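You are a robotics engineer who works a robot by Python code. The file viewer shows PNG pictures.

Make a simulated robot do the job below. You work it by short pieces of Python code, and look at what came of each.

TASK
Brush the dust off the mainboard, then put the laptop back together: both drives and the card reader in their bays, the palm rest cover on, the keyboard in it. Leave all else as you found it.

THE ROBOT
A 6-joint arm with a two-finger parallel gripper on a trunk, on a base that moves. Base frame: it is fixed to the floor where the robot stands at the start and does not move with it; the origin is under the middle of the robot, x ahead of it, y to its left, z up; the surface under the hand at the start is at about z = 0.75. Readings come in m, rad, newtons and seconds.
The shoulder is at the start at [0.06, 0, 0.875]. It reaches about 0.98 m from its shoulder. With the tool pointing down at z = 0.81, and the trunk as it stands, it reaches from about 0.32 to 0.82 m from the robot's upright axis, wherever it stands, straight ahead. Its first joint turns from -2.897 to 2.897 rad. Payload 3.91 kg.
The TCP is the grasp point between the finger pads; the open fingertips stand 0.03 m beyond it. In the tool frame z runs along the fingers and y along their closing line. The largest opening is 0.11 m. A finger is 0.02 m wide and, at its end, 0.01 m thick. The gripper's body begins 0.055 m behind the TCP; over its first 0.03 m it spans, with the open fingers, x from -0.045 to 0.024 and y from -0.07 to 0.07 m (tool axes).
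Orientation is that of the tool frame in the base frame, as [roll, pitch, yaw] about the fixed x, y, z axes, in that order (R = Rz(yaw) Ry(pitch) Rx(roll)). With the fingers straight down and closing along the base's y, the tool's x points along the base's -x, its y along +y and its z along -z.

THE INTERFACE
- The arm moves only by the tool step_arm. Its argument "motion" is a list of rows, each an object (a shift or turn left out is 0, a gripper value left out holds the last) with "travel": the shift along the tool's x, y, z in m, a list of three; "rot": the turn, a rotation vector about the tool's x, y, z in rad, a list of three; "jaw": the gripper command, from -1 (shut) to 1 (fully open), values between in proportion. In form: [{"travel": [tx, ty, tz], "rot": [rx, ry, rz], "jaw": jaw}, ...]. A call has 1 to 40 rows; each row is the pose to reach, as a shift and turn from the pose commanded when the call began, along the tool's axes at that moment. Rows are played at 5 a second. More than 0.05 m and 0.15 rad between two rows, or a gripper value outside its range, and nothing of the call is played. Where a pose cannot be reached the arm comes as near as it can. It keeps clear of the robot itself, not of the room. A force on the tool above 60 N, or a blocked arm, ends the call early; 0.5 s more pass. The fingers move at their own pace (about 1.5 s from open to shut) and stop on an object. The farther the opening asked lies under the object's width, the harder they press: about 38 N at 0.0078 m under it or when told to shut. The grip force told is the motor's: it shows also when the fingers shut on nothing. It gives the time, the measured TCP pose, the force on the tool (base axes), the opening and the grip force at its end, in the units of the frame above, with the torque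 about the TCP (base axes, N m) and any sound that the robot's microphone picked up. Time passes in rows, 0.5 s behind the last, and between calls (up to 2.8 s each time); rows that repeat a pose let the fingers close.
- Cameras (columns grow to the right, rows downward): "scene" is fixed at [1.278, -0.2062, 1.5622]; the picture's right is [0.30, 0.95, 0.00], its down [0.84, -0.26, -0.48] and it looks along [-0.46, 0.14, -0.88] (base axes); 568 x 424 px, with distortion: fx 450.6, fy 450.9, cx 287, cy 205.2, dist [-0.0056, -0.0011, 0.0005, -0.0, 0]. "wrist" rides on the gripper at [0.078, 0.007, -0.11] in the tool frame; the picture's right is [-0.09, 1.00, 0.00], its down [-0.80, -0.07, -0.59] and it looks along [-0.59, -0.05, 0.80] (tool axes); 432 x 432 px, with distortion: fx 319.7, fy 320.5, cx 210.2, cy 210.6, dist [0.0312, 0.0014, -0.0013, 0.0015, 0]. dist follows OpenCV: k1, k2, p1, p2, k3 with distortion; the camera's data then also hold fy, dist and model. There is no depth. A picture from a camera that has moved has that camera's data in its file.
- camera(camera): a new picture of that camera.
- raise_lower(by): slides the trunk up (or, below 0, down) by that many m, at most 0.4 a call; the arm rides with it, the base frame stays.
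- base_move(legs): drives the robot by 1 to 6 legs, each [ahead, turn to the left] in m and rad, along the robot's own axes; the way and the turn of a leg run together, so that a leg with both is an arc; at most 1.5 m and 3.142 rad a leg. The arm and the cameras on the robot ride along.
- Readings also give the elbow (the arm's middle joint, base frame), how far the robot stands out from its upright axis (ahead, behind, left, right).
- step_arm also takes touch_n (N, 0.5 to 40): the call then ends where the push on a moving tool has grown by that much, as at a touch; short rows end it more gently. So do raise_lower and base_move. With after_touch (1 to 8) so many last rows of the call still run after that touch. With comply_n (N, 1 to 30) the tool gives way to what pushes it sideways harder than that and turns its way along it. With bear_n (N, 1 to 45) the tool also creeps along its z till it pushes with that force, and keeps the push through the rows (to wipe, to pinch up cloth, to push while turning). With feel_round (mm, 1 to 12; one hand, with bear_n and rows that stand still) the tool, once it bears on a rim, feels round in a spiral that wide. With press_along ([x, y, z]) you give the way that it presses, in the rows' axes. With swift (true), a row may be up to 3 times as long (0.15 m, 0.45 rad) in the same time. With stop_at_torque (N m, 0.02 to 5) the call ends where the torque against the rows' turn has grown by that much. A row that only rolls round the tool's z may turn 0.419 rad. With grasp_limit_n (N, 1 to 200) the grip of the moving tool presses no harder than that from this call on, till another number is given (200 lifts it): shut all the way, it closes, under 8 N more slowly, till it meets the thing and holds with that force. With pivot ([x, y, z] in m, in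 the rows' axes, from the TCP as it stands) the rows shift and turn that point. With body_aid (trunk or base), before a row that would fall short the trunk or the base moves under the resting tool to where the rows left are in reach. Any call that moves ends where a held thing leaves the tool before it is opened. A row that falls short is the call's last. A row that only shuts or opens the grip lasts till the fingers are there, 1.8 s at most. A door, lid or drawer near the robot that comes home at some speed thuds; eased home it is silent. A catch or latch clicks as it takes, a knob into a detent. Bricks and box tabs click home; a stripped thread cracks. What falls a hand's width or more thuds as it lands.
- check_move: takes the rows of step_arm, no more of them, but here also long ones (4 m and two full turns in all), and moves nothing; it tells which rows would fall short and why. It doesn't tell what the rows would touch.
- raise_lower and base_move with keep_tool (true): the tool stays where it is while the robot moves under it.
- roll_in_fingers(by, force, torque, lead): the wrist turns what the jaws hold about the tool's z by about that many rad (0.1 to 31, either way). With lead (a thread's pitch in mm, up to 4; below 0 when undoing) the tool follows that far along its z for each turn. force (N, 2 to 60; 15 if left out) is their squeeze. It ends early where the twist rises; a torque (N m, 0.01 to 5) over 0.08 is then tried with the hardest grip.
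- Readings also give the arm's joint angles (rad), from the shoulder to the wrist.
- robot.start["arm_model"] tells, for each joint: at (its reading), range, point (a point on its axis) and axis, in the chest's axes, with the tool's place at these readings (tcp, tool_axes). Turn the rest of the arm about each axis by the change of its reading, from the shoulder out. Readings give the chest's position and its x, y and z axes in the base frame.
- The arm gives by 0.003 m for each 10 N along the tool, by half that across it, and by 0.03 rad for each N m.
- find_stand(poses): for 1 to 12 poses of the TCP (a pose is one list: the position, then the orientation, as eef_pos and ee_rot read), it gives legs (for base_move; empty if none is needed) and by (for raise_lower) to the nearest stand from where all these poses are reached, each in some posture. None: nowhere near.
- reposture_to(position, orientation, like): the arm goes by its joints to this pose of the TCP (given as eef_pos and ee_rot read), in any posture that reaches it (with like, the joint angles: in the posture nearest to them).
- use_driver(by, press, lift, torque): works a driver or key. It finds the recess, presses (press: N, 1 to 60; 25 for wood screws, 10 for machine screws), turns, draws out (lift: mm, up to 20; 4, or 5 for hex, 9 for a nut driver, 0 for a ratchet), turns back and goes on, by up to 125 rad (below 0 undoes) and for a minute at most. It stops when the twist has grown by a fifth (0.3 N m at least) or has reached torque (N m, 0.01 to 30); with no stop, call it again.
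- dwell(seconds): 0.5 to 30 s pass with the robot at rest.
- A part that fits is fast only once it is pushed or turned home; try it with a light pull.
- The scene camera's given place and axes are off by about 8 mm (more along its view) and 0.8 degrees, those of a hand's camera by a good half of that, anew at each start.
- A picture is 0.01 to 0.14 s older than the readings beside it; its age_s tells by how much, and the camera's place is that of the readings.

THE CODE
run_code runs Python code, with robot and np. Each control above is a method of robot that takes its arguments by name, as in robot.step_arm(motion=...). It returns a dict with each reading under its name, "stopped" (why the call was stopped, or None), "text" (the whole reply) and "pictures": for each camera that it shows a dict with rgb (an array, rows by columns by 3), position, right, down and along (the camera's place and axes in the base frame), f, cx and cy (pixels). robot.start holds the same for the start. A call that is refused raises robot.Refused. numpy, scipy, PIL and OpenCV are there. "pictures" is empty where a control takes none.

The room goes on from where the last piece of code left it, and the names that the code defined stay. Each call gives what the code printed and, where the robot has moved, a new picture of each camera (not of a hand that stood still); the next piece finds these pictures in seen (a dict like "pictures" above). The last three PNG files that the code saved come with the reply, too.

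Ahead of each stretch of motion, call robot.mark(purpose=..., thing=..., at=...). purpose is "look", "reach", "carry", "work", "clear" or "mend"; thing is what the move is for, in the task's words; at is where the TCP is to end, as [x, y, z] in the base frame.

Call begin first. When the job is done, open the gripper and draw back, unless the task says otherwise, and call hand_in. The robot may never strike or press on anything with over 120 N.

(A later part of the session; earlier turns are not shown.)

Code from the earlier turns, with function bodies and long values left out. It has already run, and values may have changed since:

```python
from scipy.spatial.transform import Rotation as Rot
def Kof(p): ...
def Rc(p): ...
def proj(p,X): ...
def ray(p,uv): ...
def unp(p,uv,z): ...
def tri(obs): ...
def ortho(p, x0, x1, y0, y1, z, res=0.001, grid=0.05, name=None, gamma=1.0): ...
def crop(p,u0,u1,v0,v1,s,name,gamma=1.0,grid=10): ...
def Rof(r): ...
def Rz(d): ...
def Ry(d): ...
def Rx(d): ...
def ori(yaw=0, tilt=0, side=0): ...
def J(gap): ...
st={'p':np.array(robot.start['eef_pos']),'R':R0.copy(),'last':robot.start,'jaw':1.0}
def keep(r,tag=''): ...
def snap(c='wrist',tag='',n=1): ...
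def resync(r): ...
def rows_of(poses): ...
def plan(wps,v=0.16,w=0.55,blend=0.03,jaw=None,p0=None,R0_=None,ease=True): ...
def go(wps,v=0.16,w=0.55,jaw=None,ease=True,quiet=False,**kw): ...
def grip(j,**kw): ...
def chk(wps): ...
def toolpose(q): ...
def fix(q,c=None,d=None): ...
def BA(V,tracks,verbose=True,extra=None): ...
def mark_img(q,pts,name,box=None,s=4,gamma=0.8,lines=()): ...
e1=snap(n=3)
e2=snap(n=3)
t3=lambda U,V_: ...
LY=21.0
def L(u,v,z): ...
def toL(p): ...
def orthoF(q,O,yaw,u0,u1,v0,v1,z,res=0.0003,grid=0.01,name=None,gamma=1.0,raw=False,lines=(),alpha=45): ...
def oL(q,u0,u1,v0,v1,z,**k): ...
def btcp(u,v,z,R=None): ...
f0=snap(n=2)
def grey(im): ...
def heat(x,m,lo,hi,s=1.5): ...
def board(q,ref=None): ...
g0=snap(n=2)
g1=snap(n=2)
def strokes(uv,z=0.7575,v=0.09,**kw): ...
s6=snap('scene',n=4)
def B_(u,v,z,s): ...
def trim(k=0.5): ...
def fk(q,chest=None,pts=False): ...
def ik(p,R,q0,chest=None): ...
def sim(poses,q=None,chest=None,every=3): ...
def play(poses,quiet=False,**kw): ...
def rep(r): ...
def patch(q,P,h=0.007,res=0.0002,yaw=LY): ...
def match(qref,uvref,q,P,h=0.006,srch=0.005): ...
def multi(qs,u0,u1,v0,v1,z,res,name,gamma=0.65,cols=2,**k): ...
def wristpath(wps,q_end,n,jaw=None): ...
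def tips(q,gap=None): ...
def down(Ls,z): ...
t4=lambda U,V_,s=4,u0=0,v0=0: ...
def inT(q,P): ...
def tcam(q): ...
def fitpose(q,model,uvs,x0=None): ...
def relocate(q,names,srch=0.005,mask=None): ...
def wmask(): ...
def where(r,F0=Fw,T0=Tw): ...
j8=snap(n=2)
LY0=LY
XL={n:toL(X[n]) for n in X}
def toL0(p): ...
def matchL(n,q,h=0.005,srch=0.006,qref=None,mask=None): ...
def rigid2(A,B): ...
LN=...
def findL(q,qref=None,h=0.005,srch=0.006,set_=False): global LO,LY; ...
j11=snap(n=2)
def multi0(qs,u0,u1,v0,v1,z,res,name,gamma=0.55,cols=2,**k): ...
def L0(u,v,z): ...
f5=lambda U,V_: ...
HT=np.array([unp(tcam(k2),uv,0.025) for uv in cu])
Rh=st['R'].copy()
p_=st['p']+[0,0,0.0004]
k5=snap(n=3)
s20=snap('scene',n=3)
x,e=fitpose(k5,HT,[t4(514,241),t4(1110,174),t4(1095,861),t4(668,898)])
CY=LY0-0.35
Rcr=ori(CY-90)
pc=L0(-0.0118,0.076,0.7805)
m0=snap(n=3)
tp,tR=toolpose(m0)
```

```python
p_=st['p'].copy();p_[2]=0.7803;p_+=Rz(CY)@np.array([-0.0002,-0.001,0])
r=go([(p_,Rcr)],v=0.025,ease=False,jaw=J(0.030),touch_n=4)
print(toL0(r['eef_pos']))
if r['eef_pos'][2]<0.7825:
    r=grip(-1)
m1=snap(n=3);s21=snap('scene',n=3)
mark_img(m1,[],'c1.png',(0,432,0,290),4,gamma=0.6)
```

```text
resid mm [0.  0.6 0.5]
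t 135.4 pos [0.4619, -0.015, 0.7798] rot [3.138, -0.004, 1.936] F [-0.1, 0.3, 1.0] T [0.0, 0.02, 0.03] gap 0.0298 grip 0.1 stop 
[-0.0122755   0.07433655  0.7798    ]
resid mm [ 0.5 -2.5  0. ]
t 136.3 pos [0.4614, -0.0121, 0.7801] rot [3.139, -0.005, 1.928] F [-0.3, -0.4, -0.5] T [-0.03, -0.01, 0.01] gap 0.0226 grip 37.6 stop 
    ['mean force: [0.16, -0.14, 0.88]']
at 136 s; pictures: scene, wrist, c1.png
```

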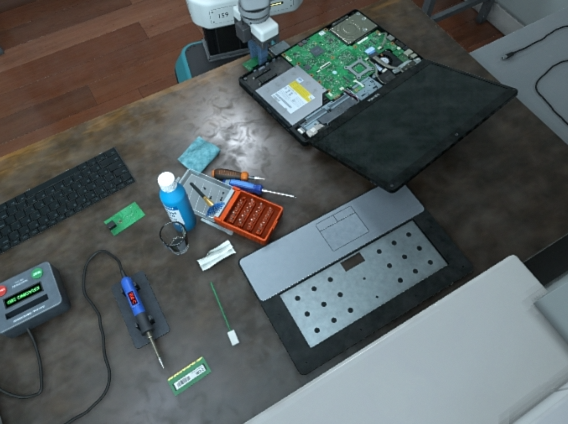

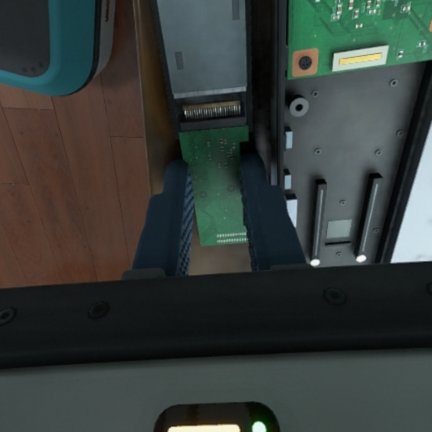

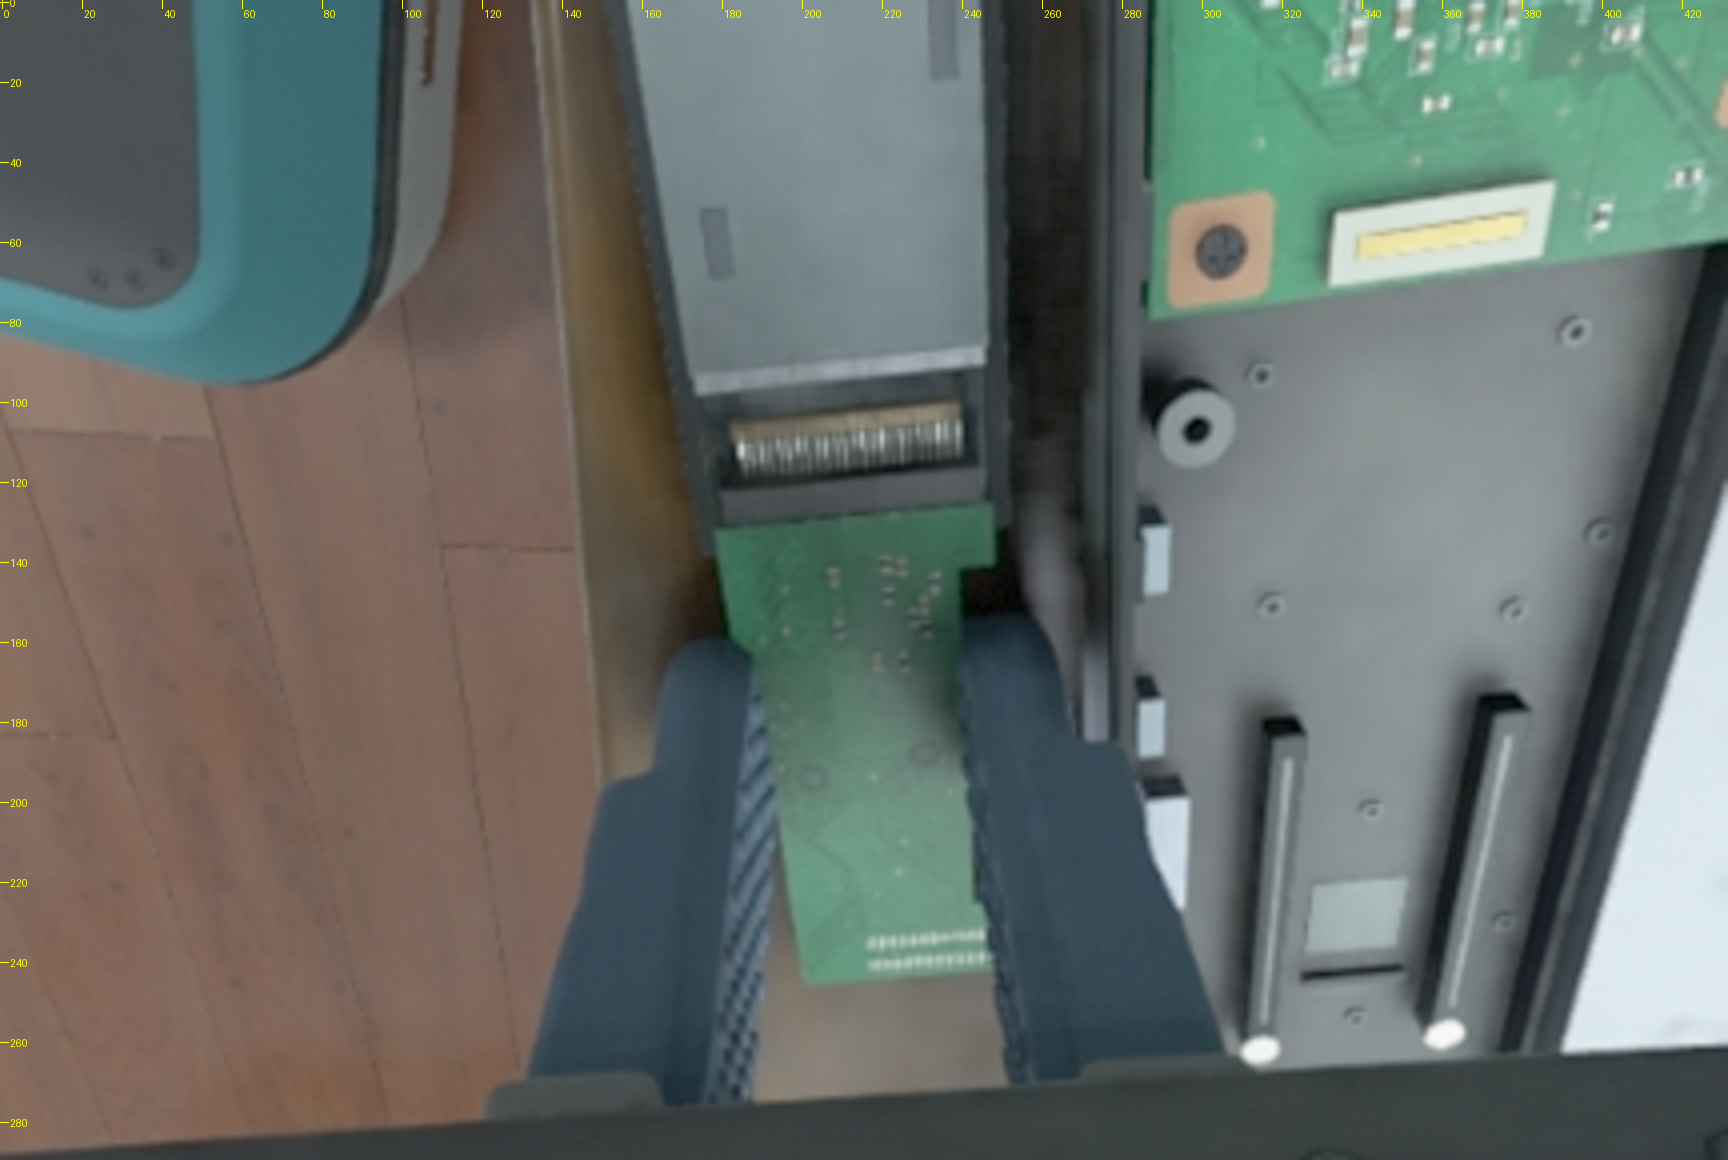

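```python
c_=tcam(m1)
RT={n:unp(c_,t4(*uv),0.0255) for n,uv in dict(endL=(805,986),pinL1=(868,944),pinL2=(868,966),cageL=(694,375),cageR=(984,346),pcbL=(716,531),pcbR=(993,503),notch=(961,569),cageL0=(623,0),cageR0=(981,0)).items()}
print({n:np.round(v*1000,1).tolist() for n,v in RT.items()})
ang=np.degrees(np.arctan2(*((RT['cageL0']+RT['cageR0'])-(RT['cageL']+RT['cageR']))[1::-1]));print('yaw in tool',ang,np.degrees(np.arctan2(*(RT['pcbR']-RT['pcbL'])[1::-1]))-90)
Rcp=ori(LY+90+0.1)
yc=(RT['cageL'][1]+RT['cageR'][1])/2;xe=RT['endL'][0]
pt=L(0.0429+yc,0.135+xe,0.7935);print(yc,xe,toL(pt))
robot.mark(purpose='carry',thing='card reader',at=pt.tolist())
p_=st['p'].copy()
r=go([(p_+[-0.001,0,0.012],Rcr,0.04),(p_+[-0.002,0,0.04],Rcr,0.08),(L(0.02,0.085,0.83),ori(20),0.1),(pt+[0,0,0.03],Rcp,0.1),(pt+[0,0,0.012],Rcp,0.05)],w=0.68,jaw=-1)
m2=snap(n=3);s22=snap('scene',n=3)
findL(m2)
mark_img(m2,[L(*XL[n]) for n in LN],'c1.png',(0,432,0,290),4,gamma=0.6)
crop(s22,230,310,30,100,16,'c0.png',gamma=0.6)
```

```text
{'endL': [-42.8, -11.5, 25.5], 'pinL1': [-35.9, -2.1, 25.5], 'pinL2': [-39.9, -2.5, 25.5], 'cageL': [41.1, -13.8, 25.5], 'cageR': [41.2, 15.4, 25.5], 'pcbL': [24.6, -14.0, 25.5], 'pcbR': [25.0, 16.0, 25.5], 'notch': [17.8, 12.4, 25.5], 'cageL0': [72.3, -14.8, 25.5], 'cageR0': [69.5, 15.7, 25.5]}
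yaw in tool -0.7669438004312679 -0.7180997800250424
0.0008148595373288397 -0.042820326670212946 [0.04371486 0.09217967 0.7935    ]
resid mm [-0.7 -0.4 -1.5]
t 142.7 pos [0.5142, 0.0194, 0.807] rot [3.137, -0.002, -1.178] F [0.2, -0.2, -0.1] T [0.0, 0.01, 0.03] gap 0.0226 grip 38.1 stop 
few {}
at 143 s; pictures: scene, wrist, c1.png, c0.png
```

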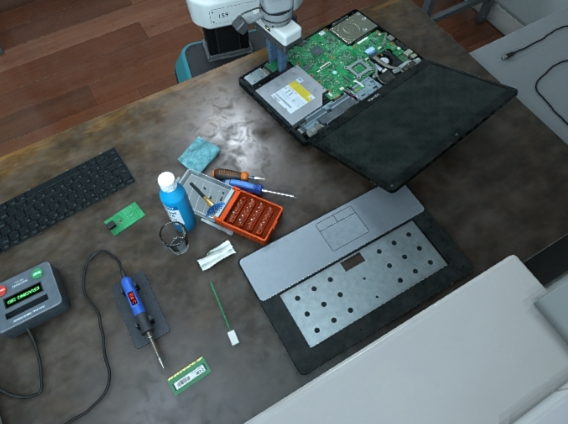

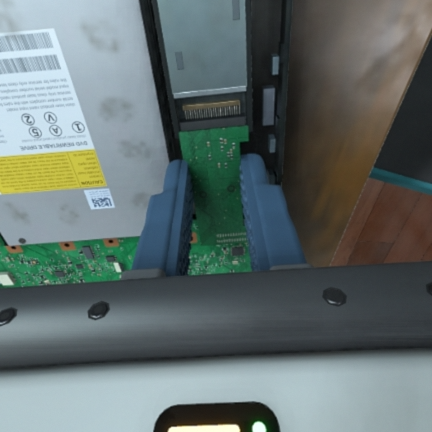

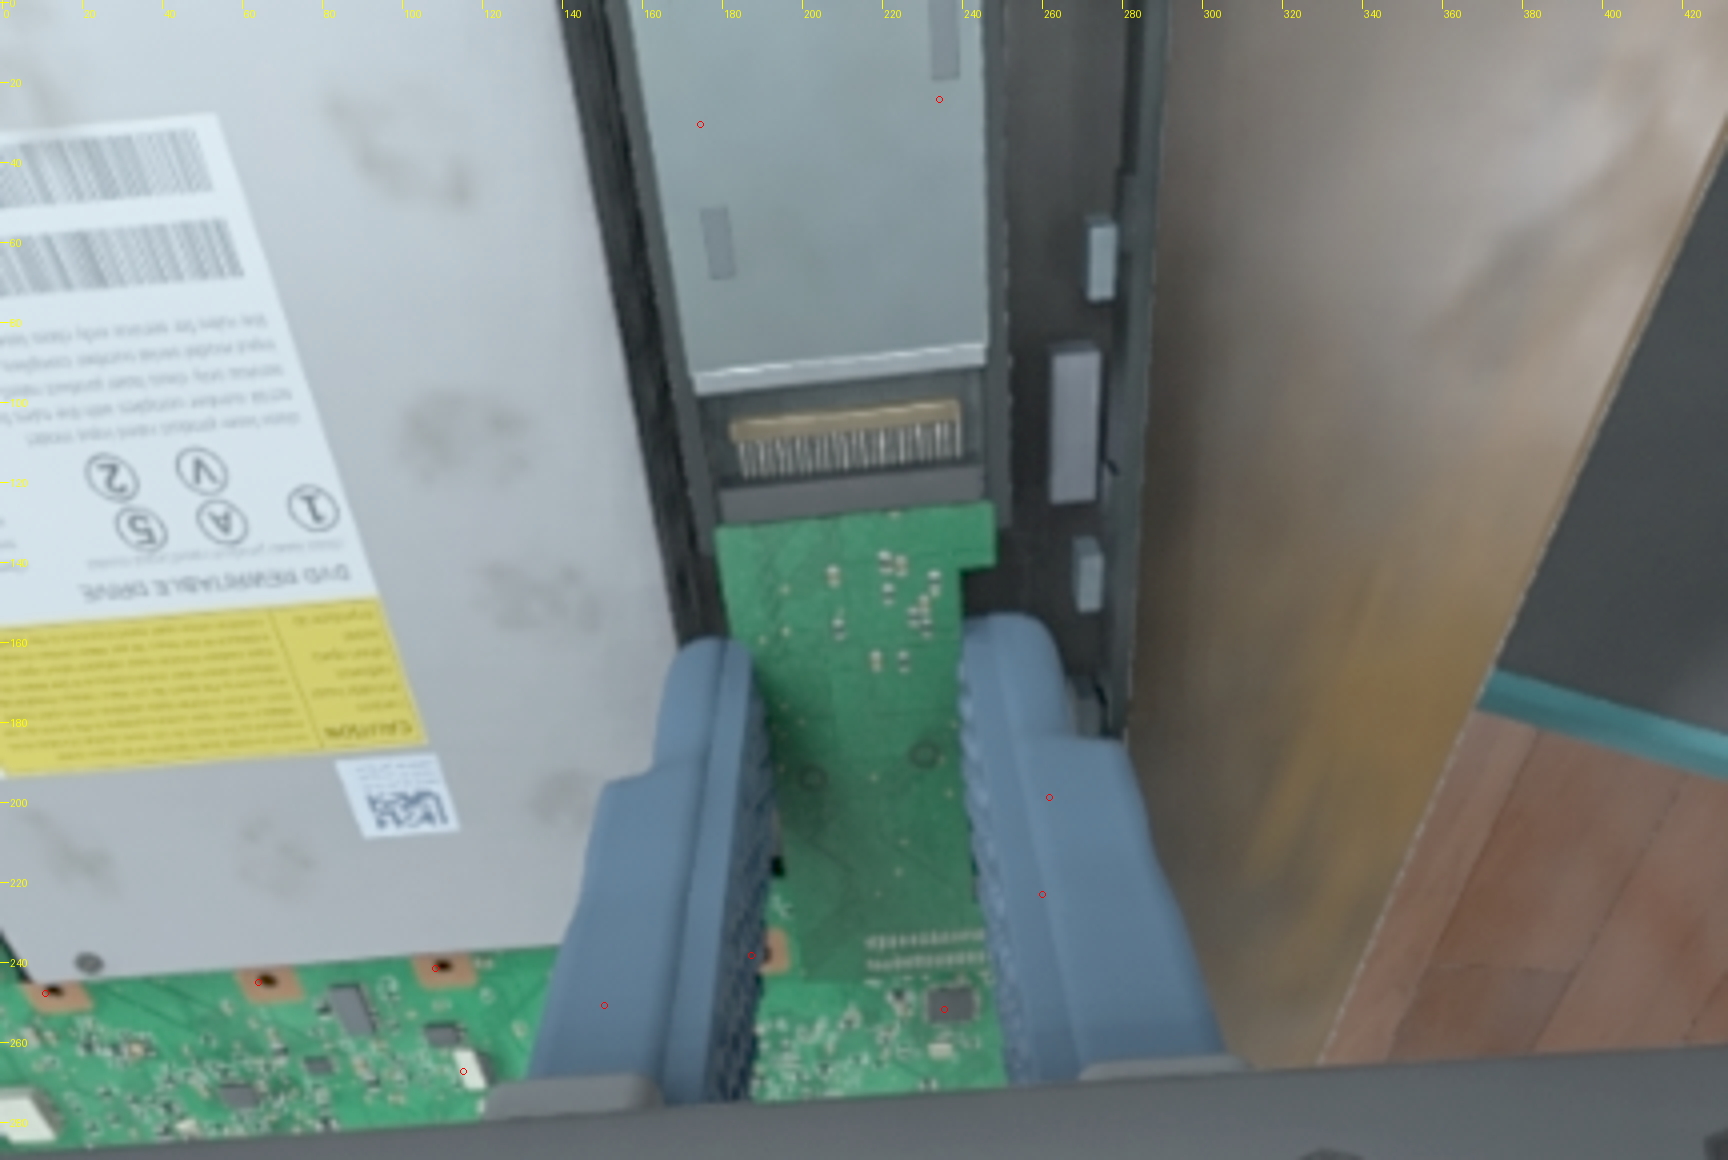

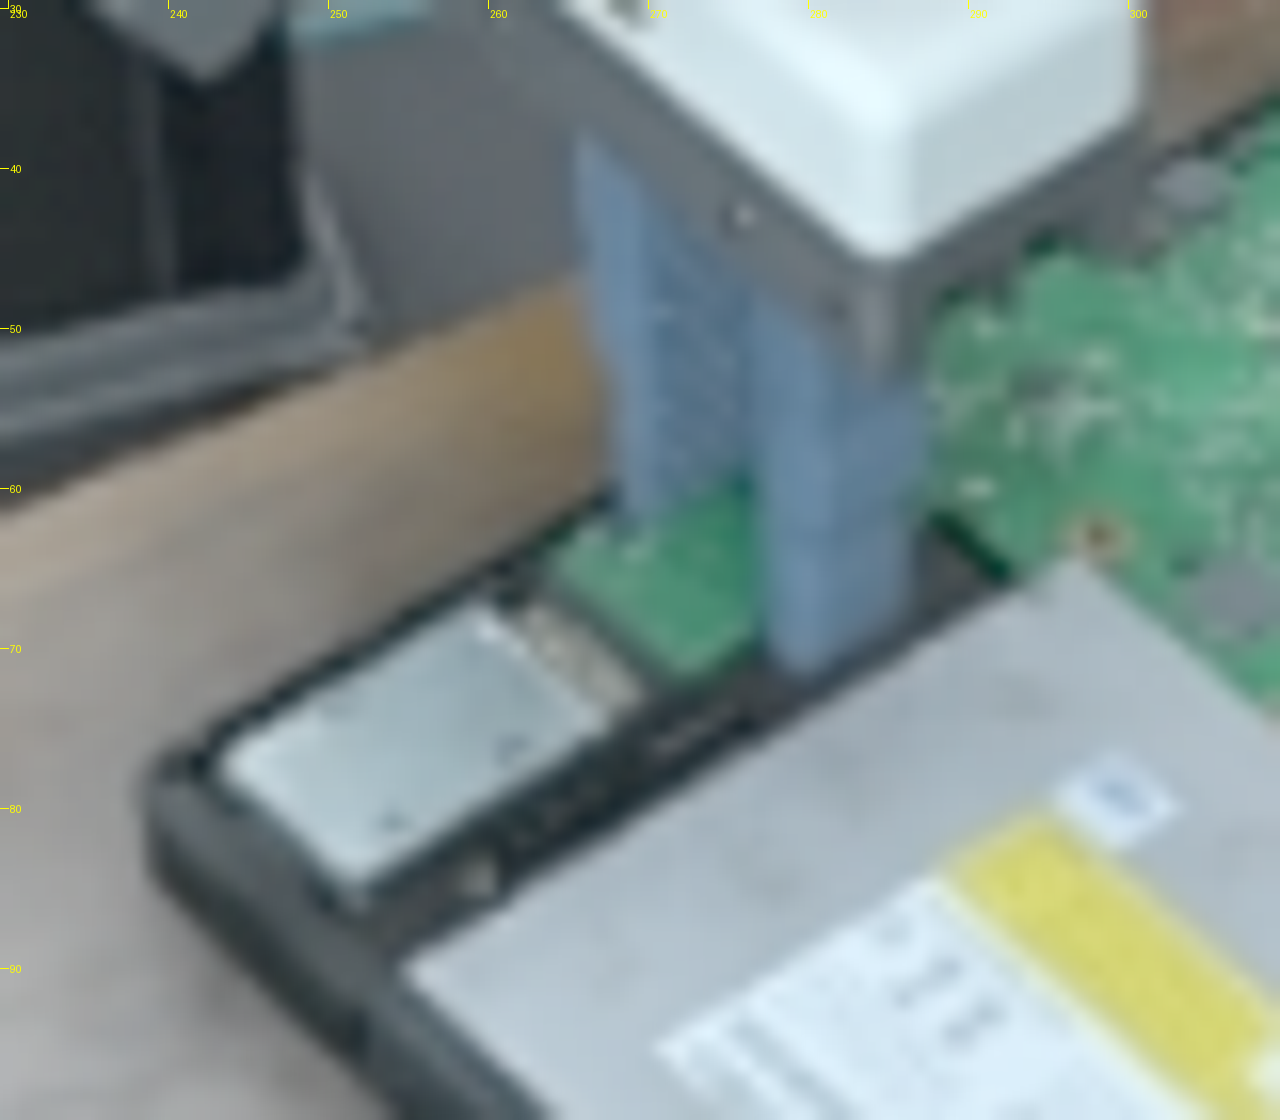

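```python
obs={'h3':(444,966),'h4':(267,981),'ch1':(951,1004)}
offs=np.array([toL(unp(fix(m2),t4(*uv),XL[n][2]))-XL[n] for n,uv in obs.items()]);print(offs*1000);off=offs.mean(0);off[2]=0
tp,tR=toolpose(m2)
RP={'cage':(RT['cageL']+RT['cageR'])/2,'cage0':(RT['cageL0']+RT['cageR0'])/2,'end':RT['endL'],'pin':(RT['pinL1']+RT['pinL2'])/2+[0,0.0087,0]}
cur={n:toL(tp+tR@p)-off for n,p in RP.items()};print({n:np.round(v*1000,1).tolist() for n,v in cur.items()})
yerr=np.degrees(np.arctan2(cur['cage'][0]-cur['cage0'][0],cur['cage'][1]-cur['cage0'][1]));print('yerr',yerr)
Rn=Rz(yerr+0.1)@tR
cur={n:toL(tp+Rn@p)-off for n,p in RP.items()};print({n:np.round(v*1000,1).tolist() for n,v in cur.items()})
d_=np.array([0.043-cur['cage'][0],0.1352-cur['end'][1],0]);print(d_)
p_=st['p']+Rz(LY)@d_;Rcp=Rz(yerr+0.1)@st['R']
r=go([(p_+[0,0,-0.004],Rcp,0.015),(p_+[0,0,-0.017],Rcp,0.012)],ease=False,jaw=-1,touch_n=3.5)
print(toL(r['eef_pos']))
m3=snap(n=3);s23=snap('scene',n=3)
mark_img(m3,[L(*XL[n]) for n in LN],'c1.png',(0,432,0,290),4,gamma=0.6)
crop(s23,230,310,30,100,16,'c0.png',gamma=0.6)
```

```text
[[-1.54251702e+00 -3.13270150e-01  2.22044605e-13]
 [-1.36791619e+00 -8.02798312e-02  2.22044605e-13]
 [-1.15762496e+00 -8.63306657e-01  2.22044605e-13]]
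{'cage': [44.3, 49.6, 779.9], 'cage0': [44.7, 19.9, 780.0], 'end': [56.7, 133.6, 779.6], 'pin': [38.7, 128.7, 779.7]}
yerr -0.7719957892610377
{'cage': [43.8, 49.7, 779.9], 'cage0': [43.9, 19.9, 780.0], 'end': [57.2, 133.5, 779.6], 'pin': [39.2, 128.8, 779.7]}
[-0.00084297  0.00169457  0.        ]
t 144.4 pos [0.5128, 0.0194, 0.7964] rot [3.139, -0.009, -1.186] F [-0.2, 0.4, 0.6] T [0.01, -0.01, -0.03] gap 0.0226 grip 38.2 stop stopped in row 6: the force on the tool changed by as much a
[0.04323294 0.09277436 0.7964    ]
at 144 s; pictures: scene, wrist, c1.png, c0.png
```

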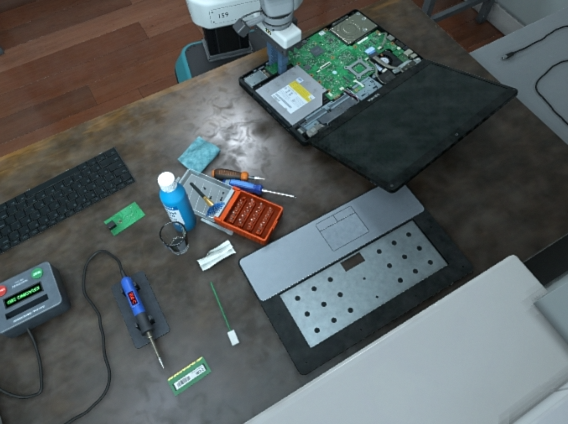

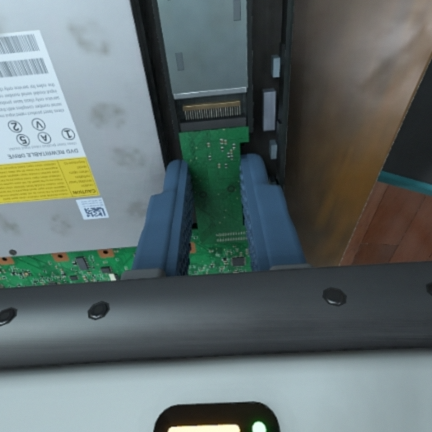

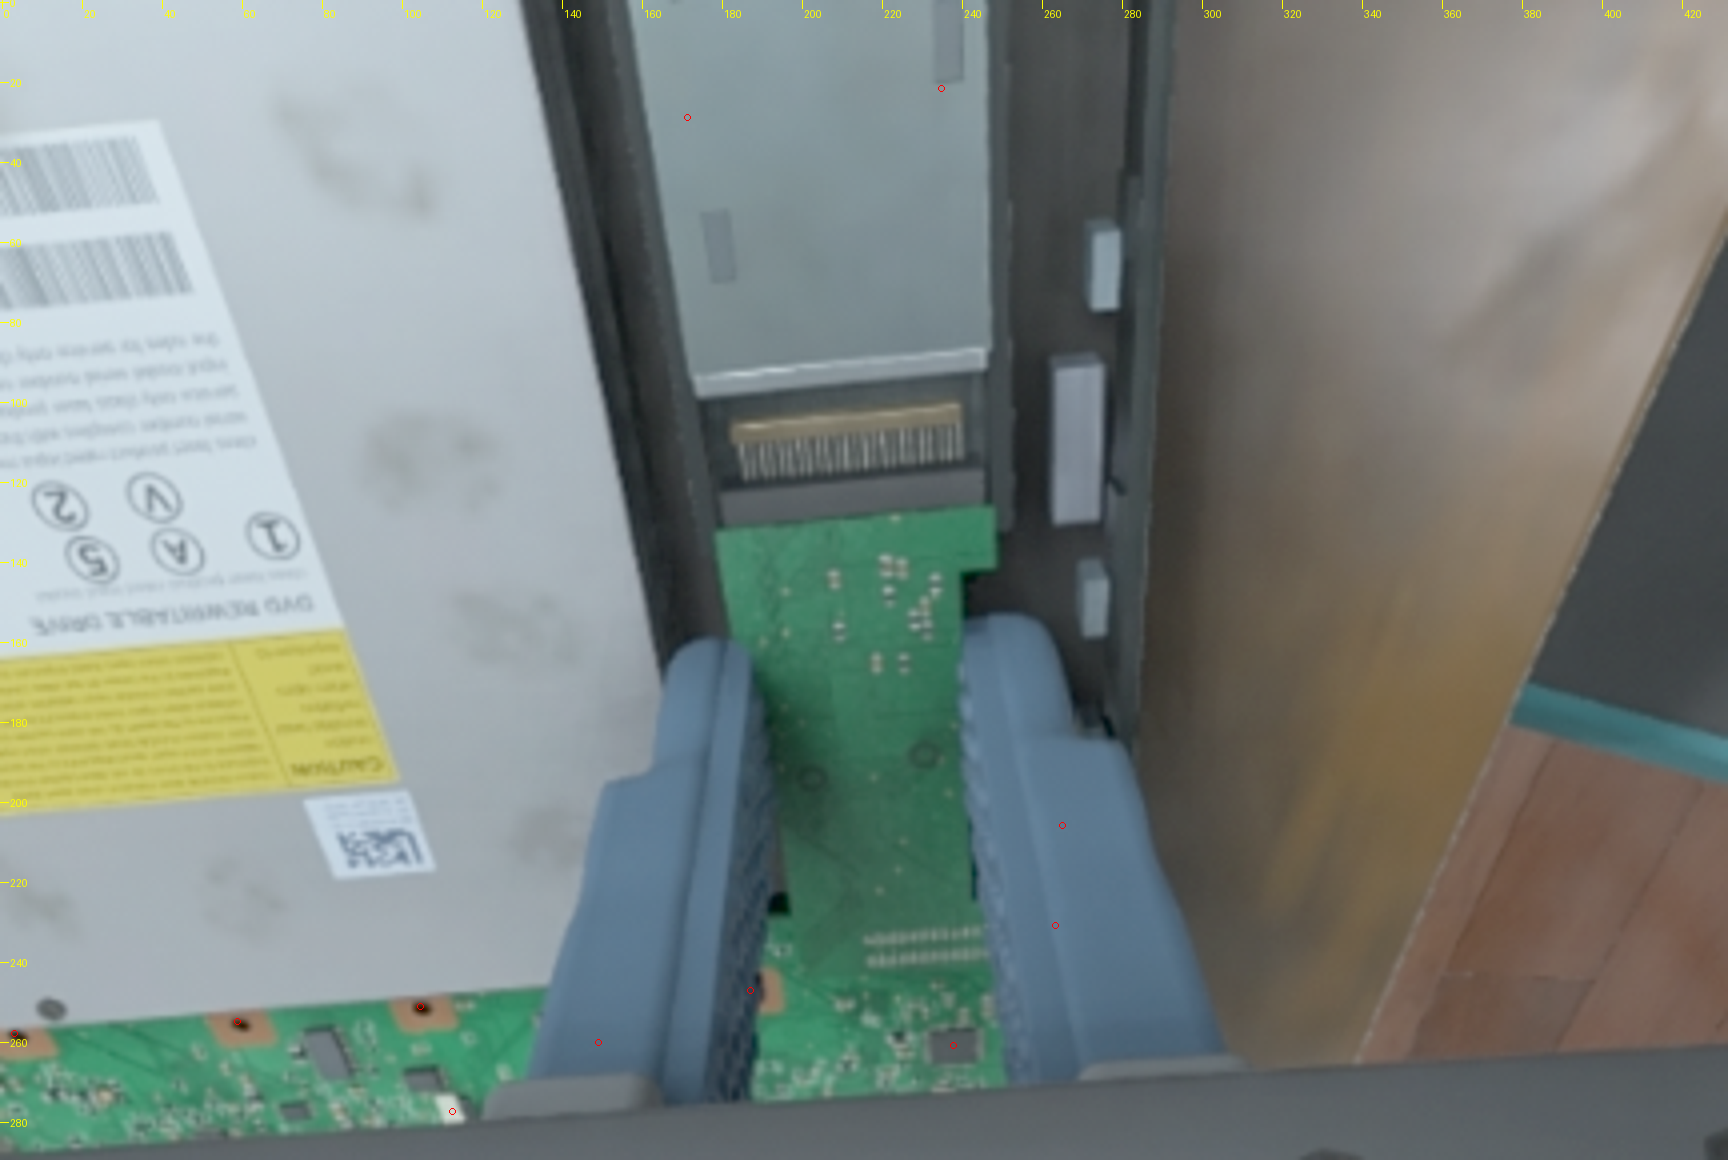

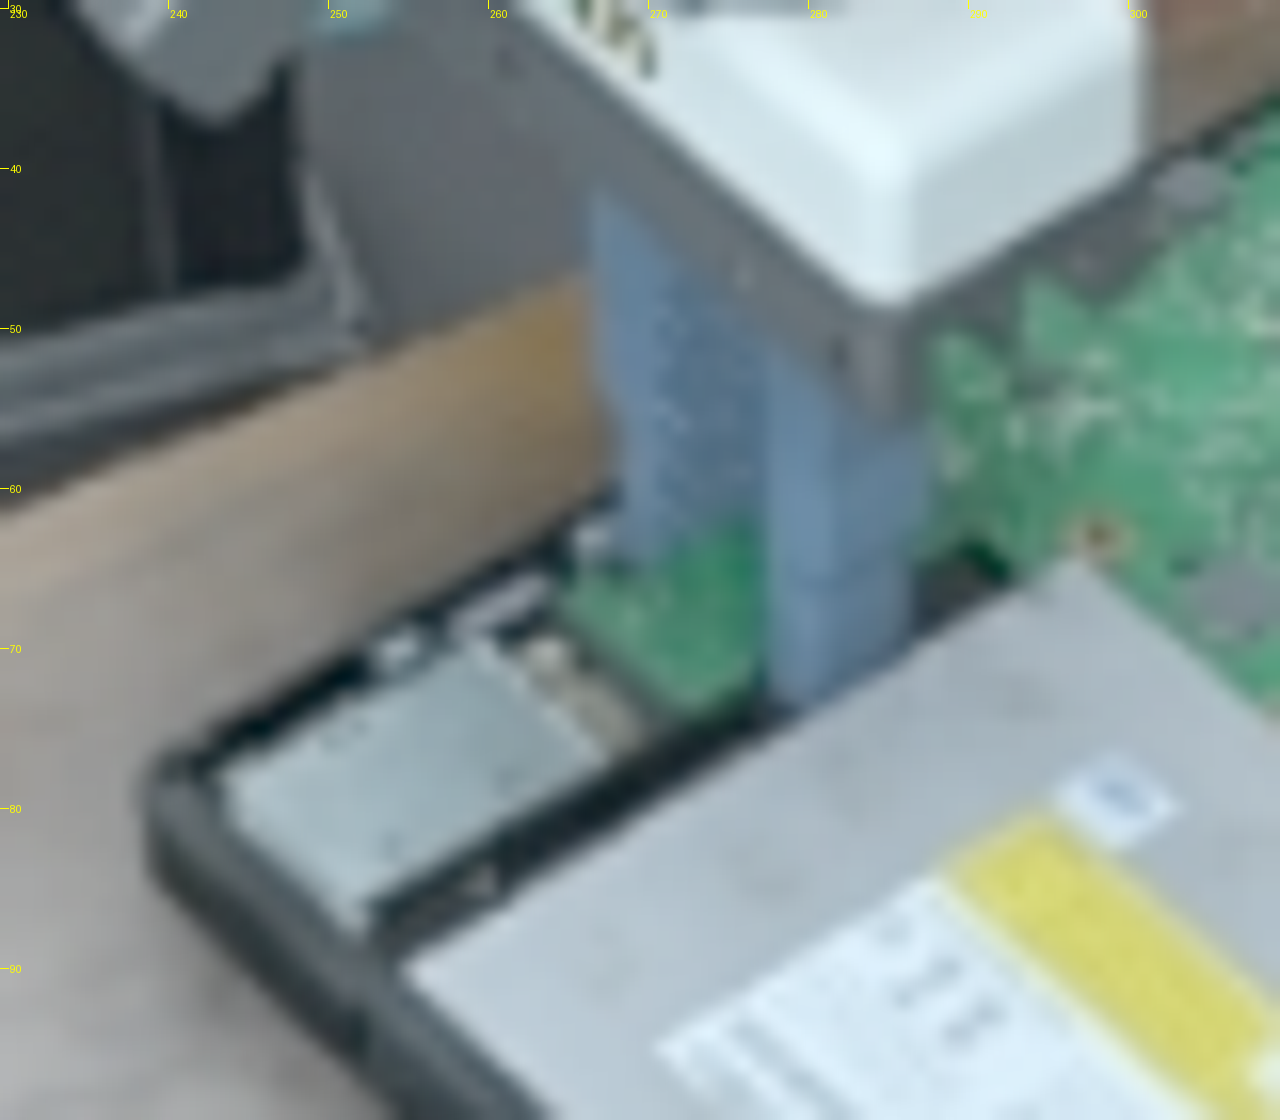

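```python
oL(s23,0.0,0.08,-0.02,0.11,0.7715,res=0.00012,name='c0.png',gamma=0.55,grid=0.005,alpha=25)
# side wall top, from two earlier views
crop(j8,360,432,135,215,12,'c1.png',gamma=0.55)
crop(e1,112,172,55,145,12,'c2.png',gamma=0.55)
ob1=dict(pinL1=(868,944),pinL2=(868,966),cageL=(694,375),cageR=(984,346),pcbL=(716,531),pcbR=(993,503),notch=(961,569))
ob3=dict(pinL1=(866,940),pinL2=(866,962),cageL=(694,378),cageR=(987,349),pcbL=(717,533),pcbR=(996,506),notch=(963,572))
x,e=fitpose(m3,[RT[n] for n in ob3],[t4(*ob3[n]) for n in ob3]);print(x[:3]*1000,np.degrees(x[3:]),e)
```

```text
[-0.54714897  0.13700597 -0.44169158] [0.29367062 1.62479927 0.31434604] [ 0.1  0.1  0.1 -0.1  0.1 -0.1  0.2  0.1 -0.2  0.1 -0.2  0.  -0.1 -0.1]
at 144 s; pictures: c0.png, c1.png, c2.png
```

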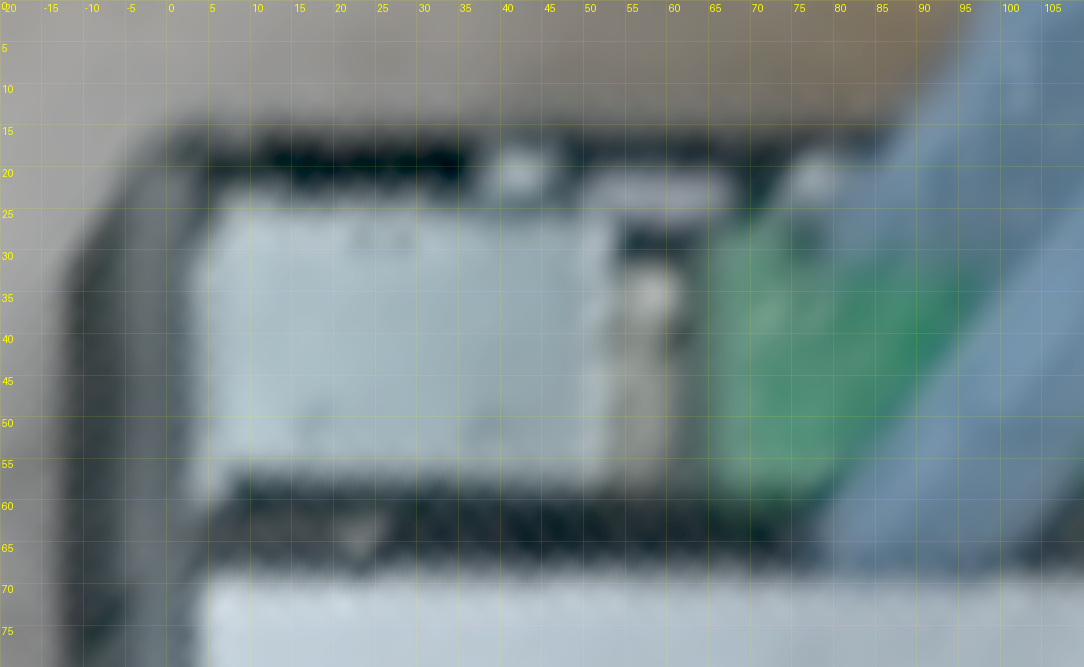

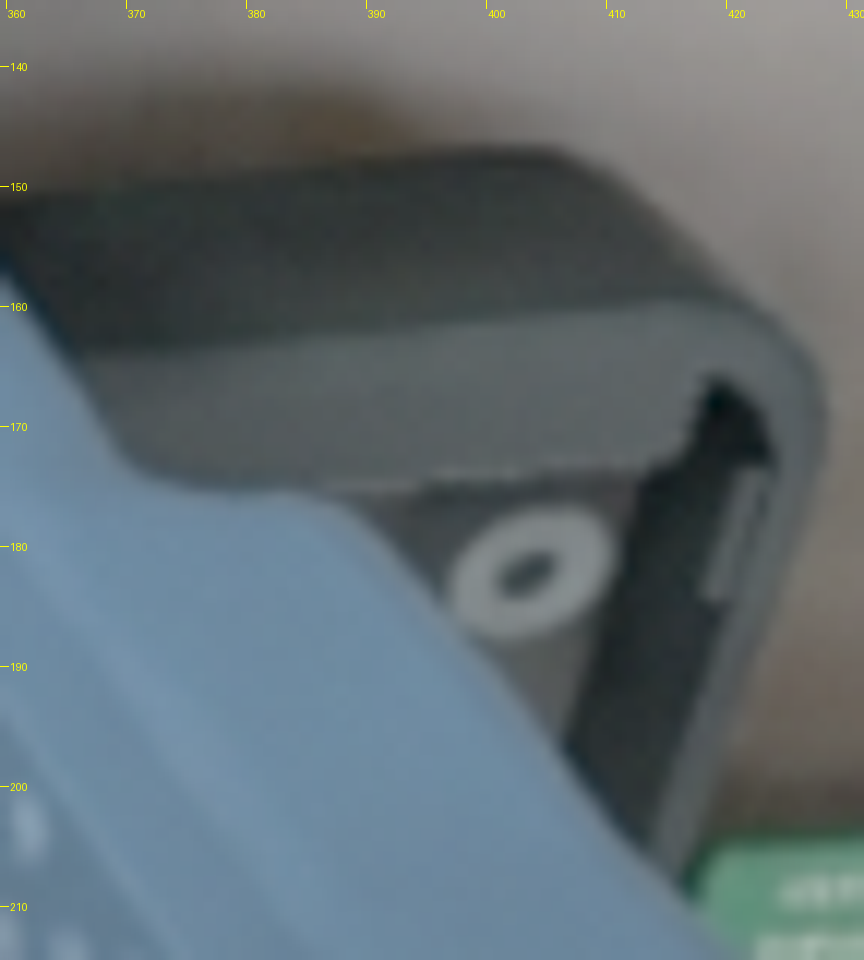

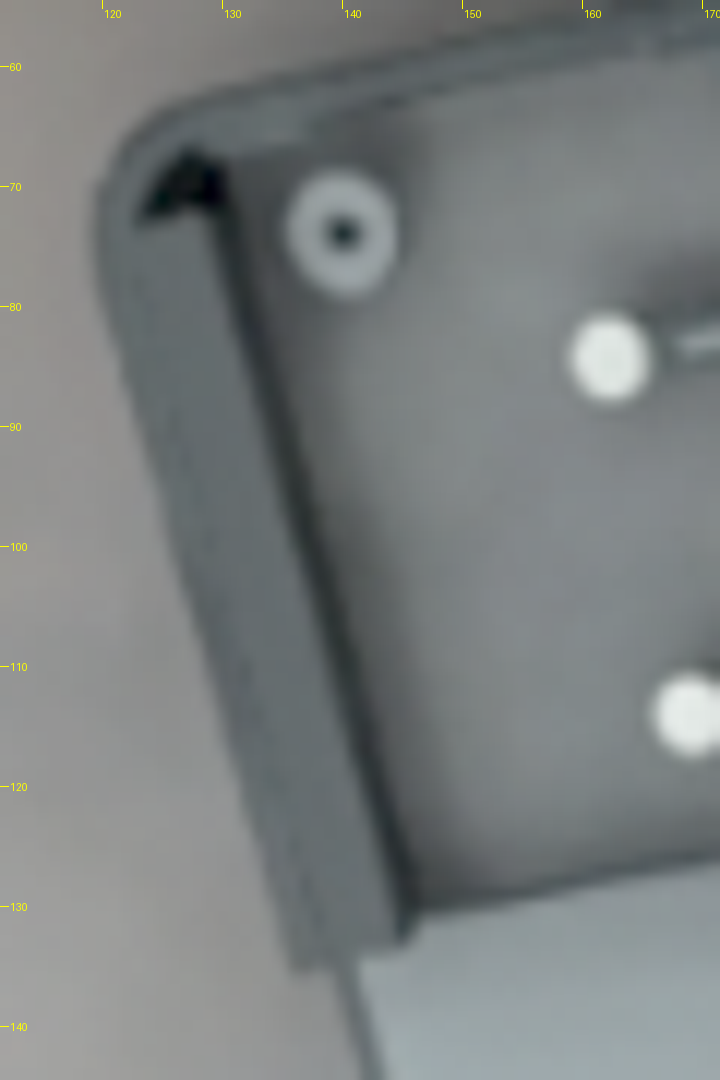

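```python
for uv in[(129,75),(143.5,129),(121,80)]:
    print([np.round(toL0(unp(fix(e1),uv,z))*1000,1).tolist() for z in(0.766,0.769)])
for uv in[(380,175.3),(412,173.7),(380,163.5)]:
    P_=[np.round((Rz(22.15).T@(unp(fix(j8),uv,z)-np.array([0.5088,-0.082,0])))*1000,1).tolist() for z in(0.766,0.769)];print(P_)
p_=st['p']+Rz(LY)@np.array([0,0.0015,0])
r=go([(p_,Rcp,0.01),(p_+[0,0,-0.004],Rcp,0.006)],ease=False,jaw=-1,touch_n=4)
print(toL(r['eef_pos']))
m4=snap(n=3)
mark_img(m4,[L(*XL[n]) for n in LN],'c1.png',(0,432,0,290),4,gamma=0.6)
```

```text
[[19.0, 4.9, 766.0], [19.1, 5.7, 769.0]]
[[62.7, 4.5, 766.0], [62.3, 5.2, 769.0]]
[[21.4, -2.7, 766.0], [21.4, -1.9, 769.0]]
[[34.7, 6.1, 766.0], [36.3, 4.2, 769.0]]
[[17.2, 7.2, 766.0], [19.2, 5.2, 769.0]]
[[36.3, -1.6, 766.0], [37.9, -3.4, 769.0]]
t 146.1 pos [0.5126, 0.0219, 0.795] rot [3.14, 0.017, -1.194] F [1.6, -0.9, 0.1] T [0.21, 0.07, -0.03] gap 0.0226 grip 38.4 stop stopped in row 5: the force on the tool changed by as much a
    ['heard: snap']
[0.04400611 0.09516019 0.795     ]
at 146 s; pictures: scene, wrist, c1.png
```

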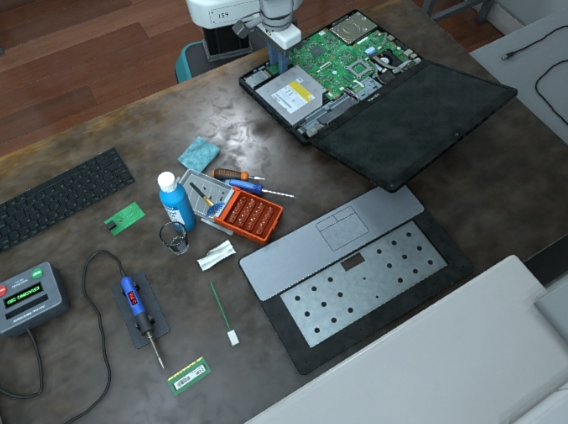

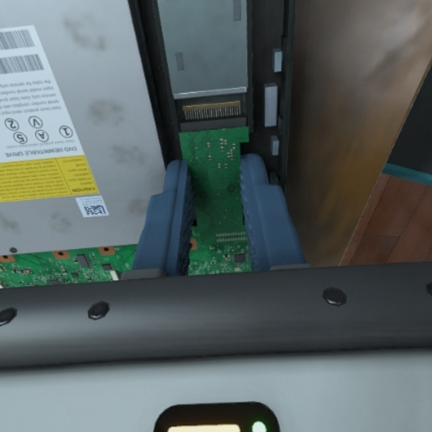

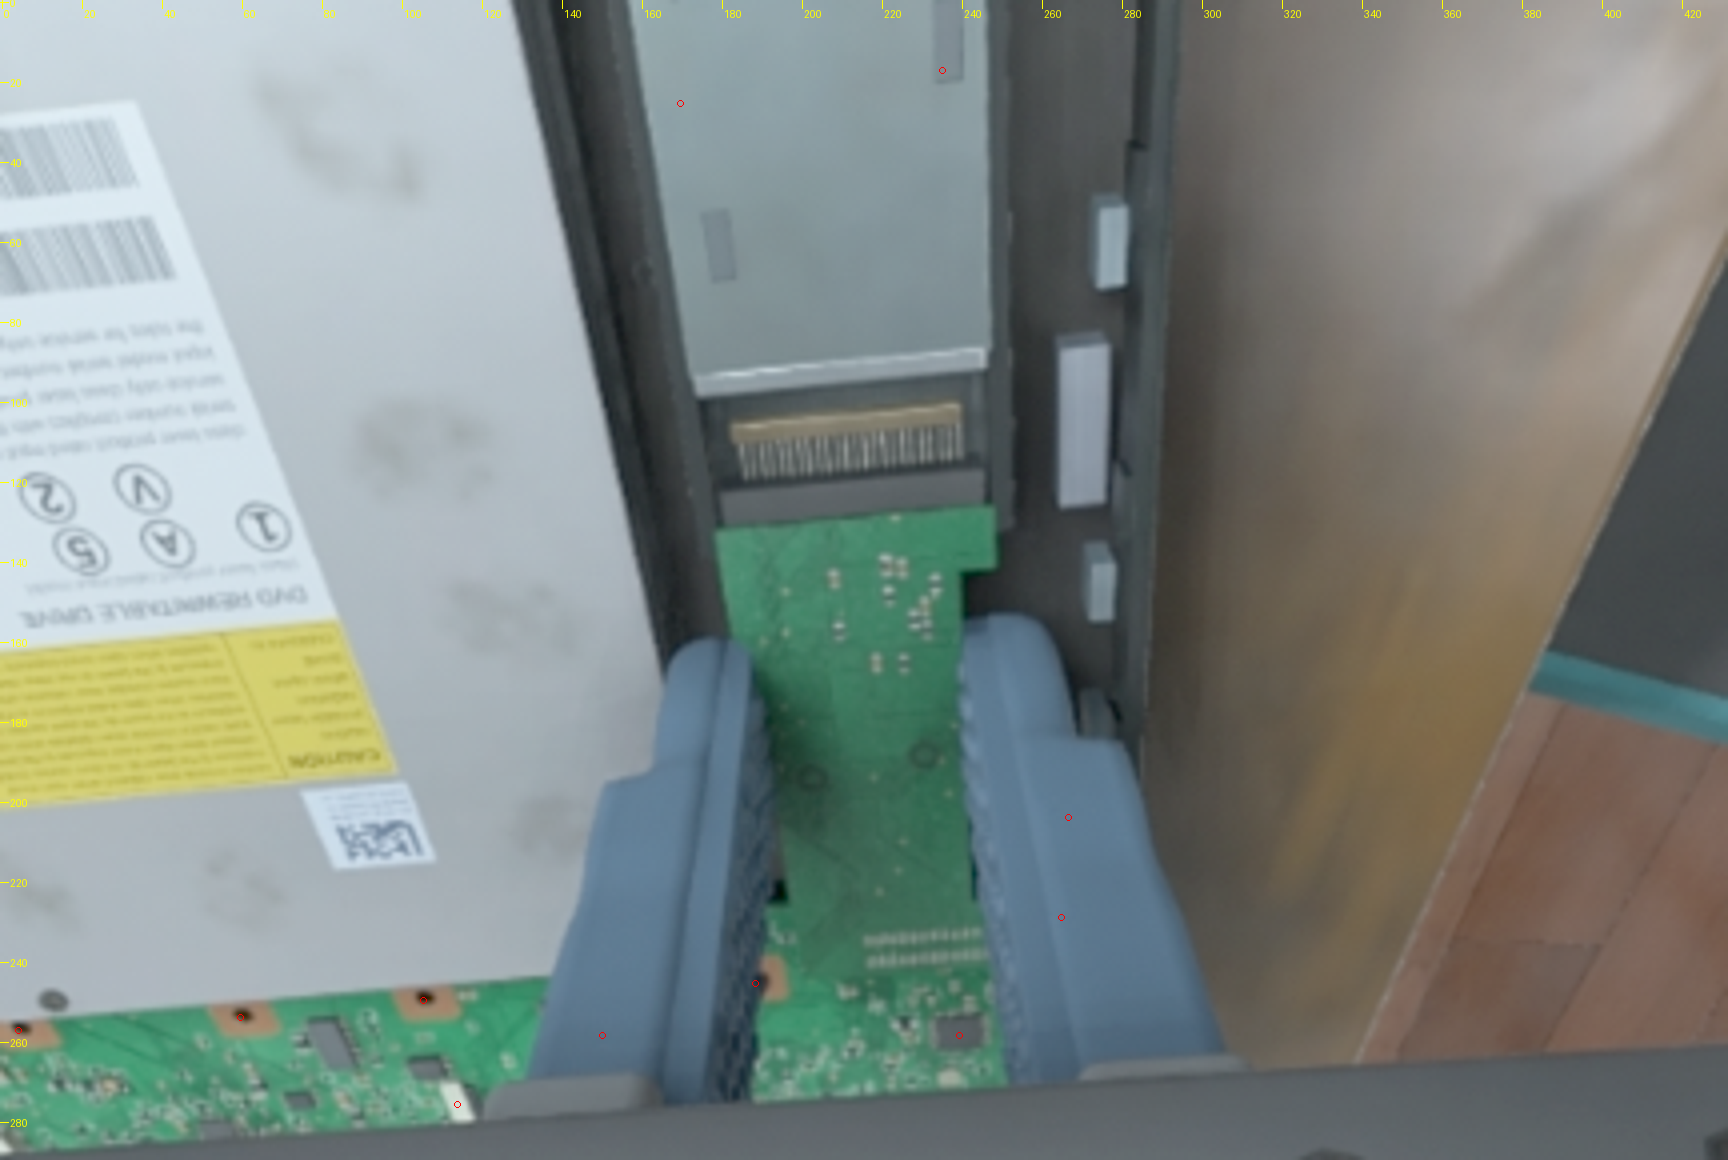

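```python
robot.mark(purpose='clear',thing='card reader',at=(st['p']+[0,0,0.05]).tolist())
p_=st['p']+Rz(LY)@np.array([-0.0005,0,0.0008])
r=play([(p_,Rcp,J(0.0268))]*2)
r=go([(p_+[0,0,0.012],Rcp,0.04),(p_+Rz(LY)@np.array([0.0,-0.02,0.05]),Rcp,0.08)],jaw=J(0.0268))
m5=snap(n=3);s24=snap('scene',n=3)
findL(m5)
oL(m5,0.0,0.09,-0.02,0.16,0.7705,res=0.00012,name='c0.png',gamma=0.6,grid=0.005,alpha=25)
mark_img(m5,[],'c1.png',(0,432,0,290),3,gamma=0.6)
```

```text
resid mm [0.7 1.1 0.4]
t 146.9 pos [0.5114, 0.0206, 0.7954] rot [-3.139, -0.008, -1.187] F [-0.4, -0.1, -0.3] T [0.01, 0.01, 0.0] gap 0.0268 grip 0.3 stop 
resid mm [-0.4 -2.4  0.2]
t 148.6 pos [0.5202, 0.0056, 0.8456] rot [-3.139, -0.008, -1.185] F [0.2, -0.3, -0.8] T [0.03, -0.02, -0.01] gap 0.0268 grip 0.1 stop 
['h2', 'ch1', 'post1', 'wc2'] O [ 0.5077 -0.0836  0.    ] yaw 22.5 max err mm 0.6 mean shift in L [-0.9 -0.4  0. ]
at 149 s; pictures: scene, wrist, c0.png, c1.png
```

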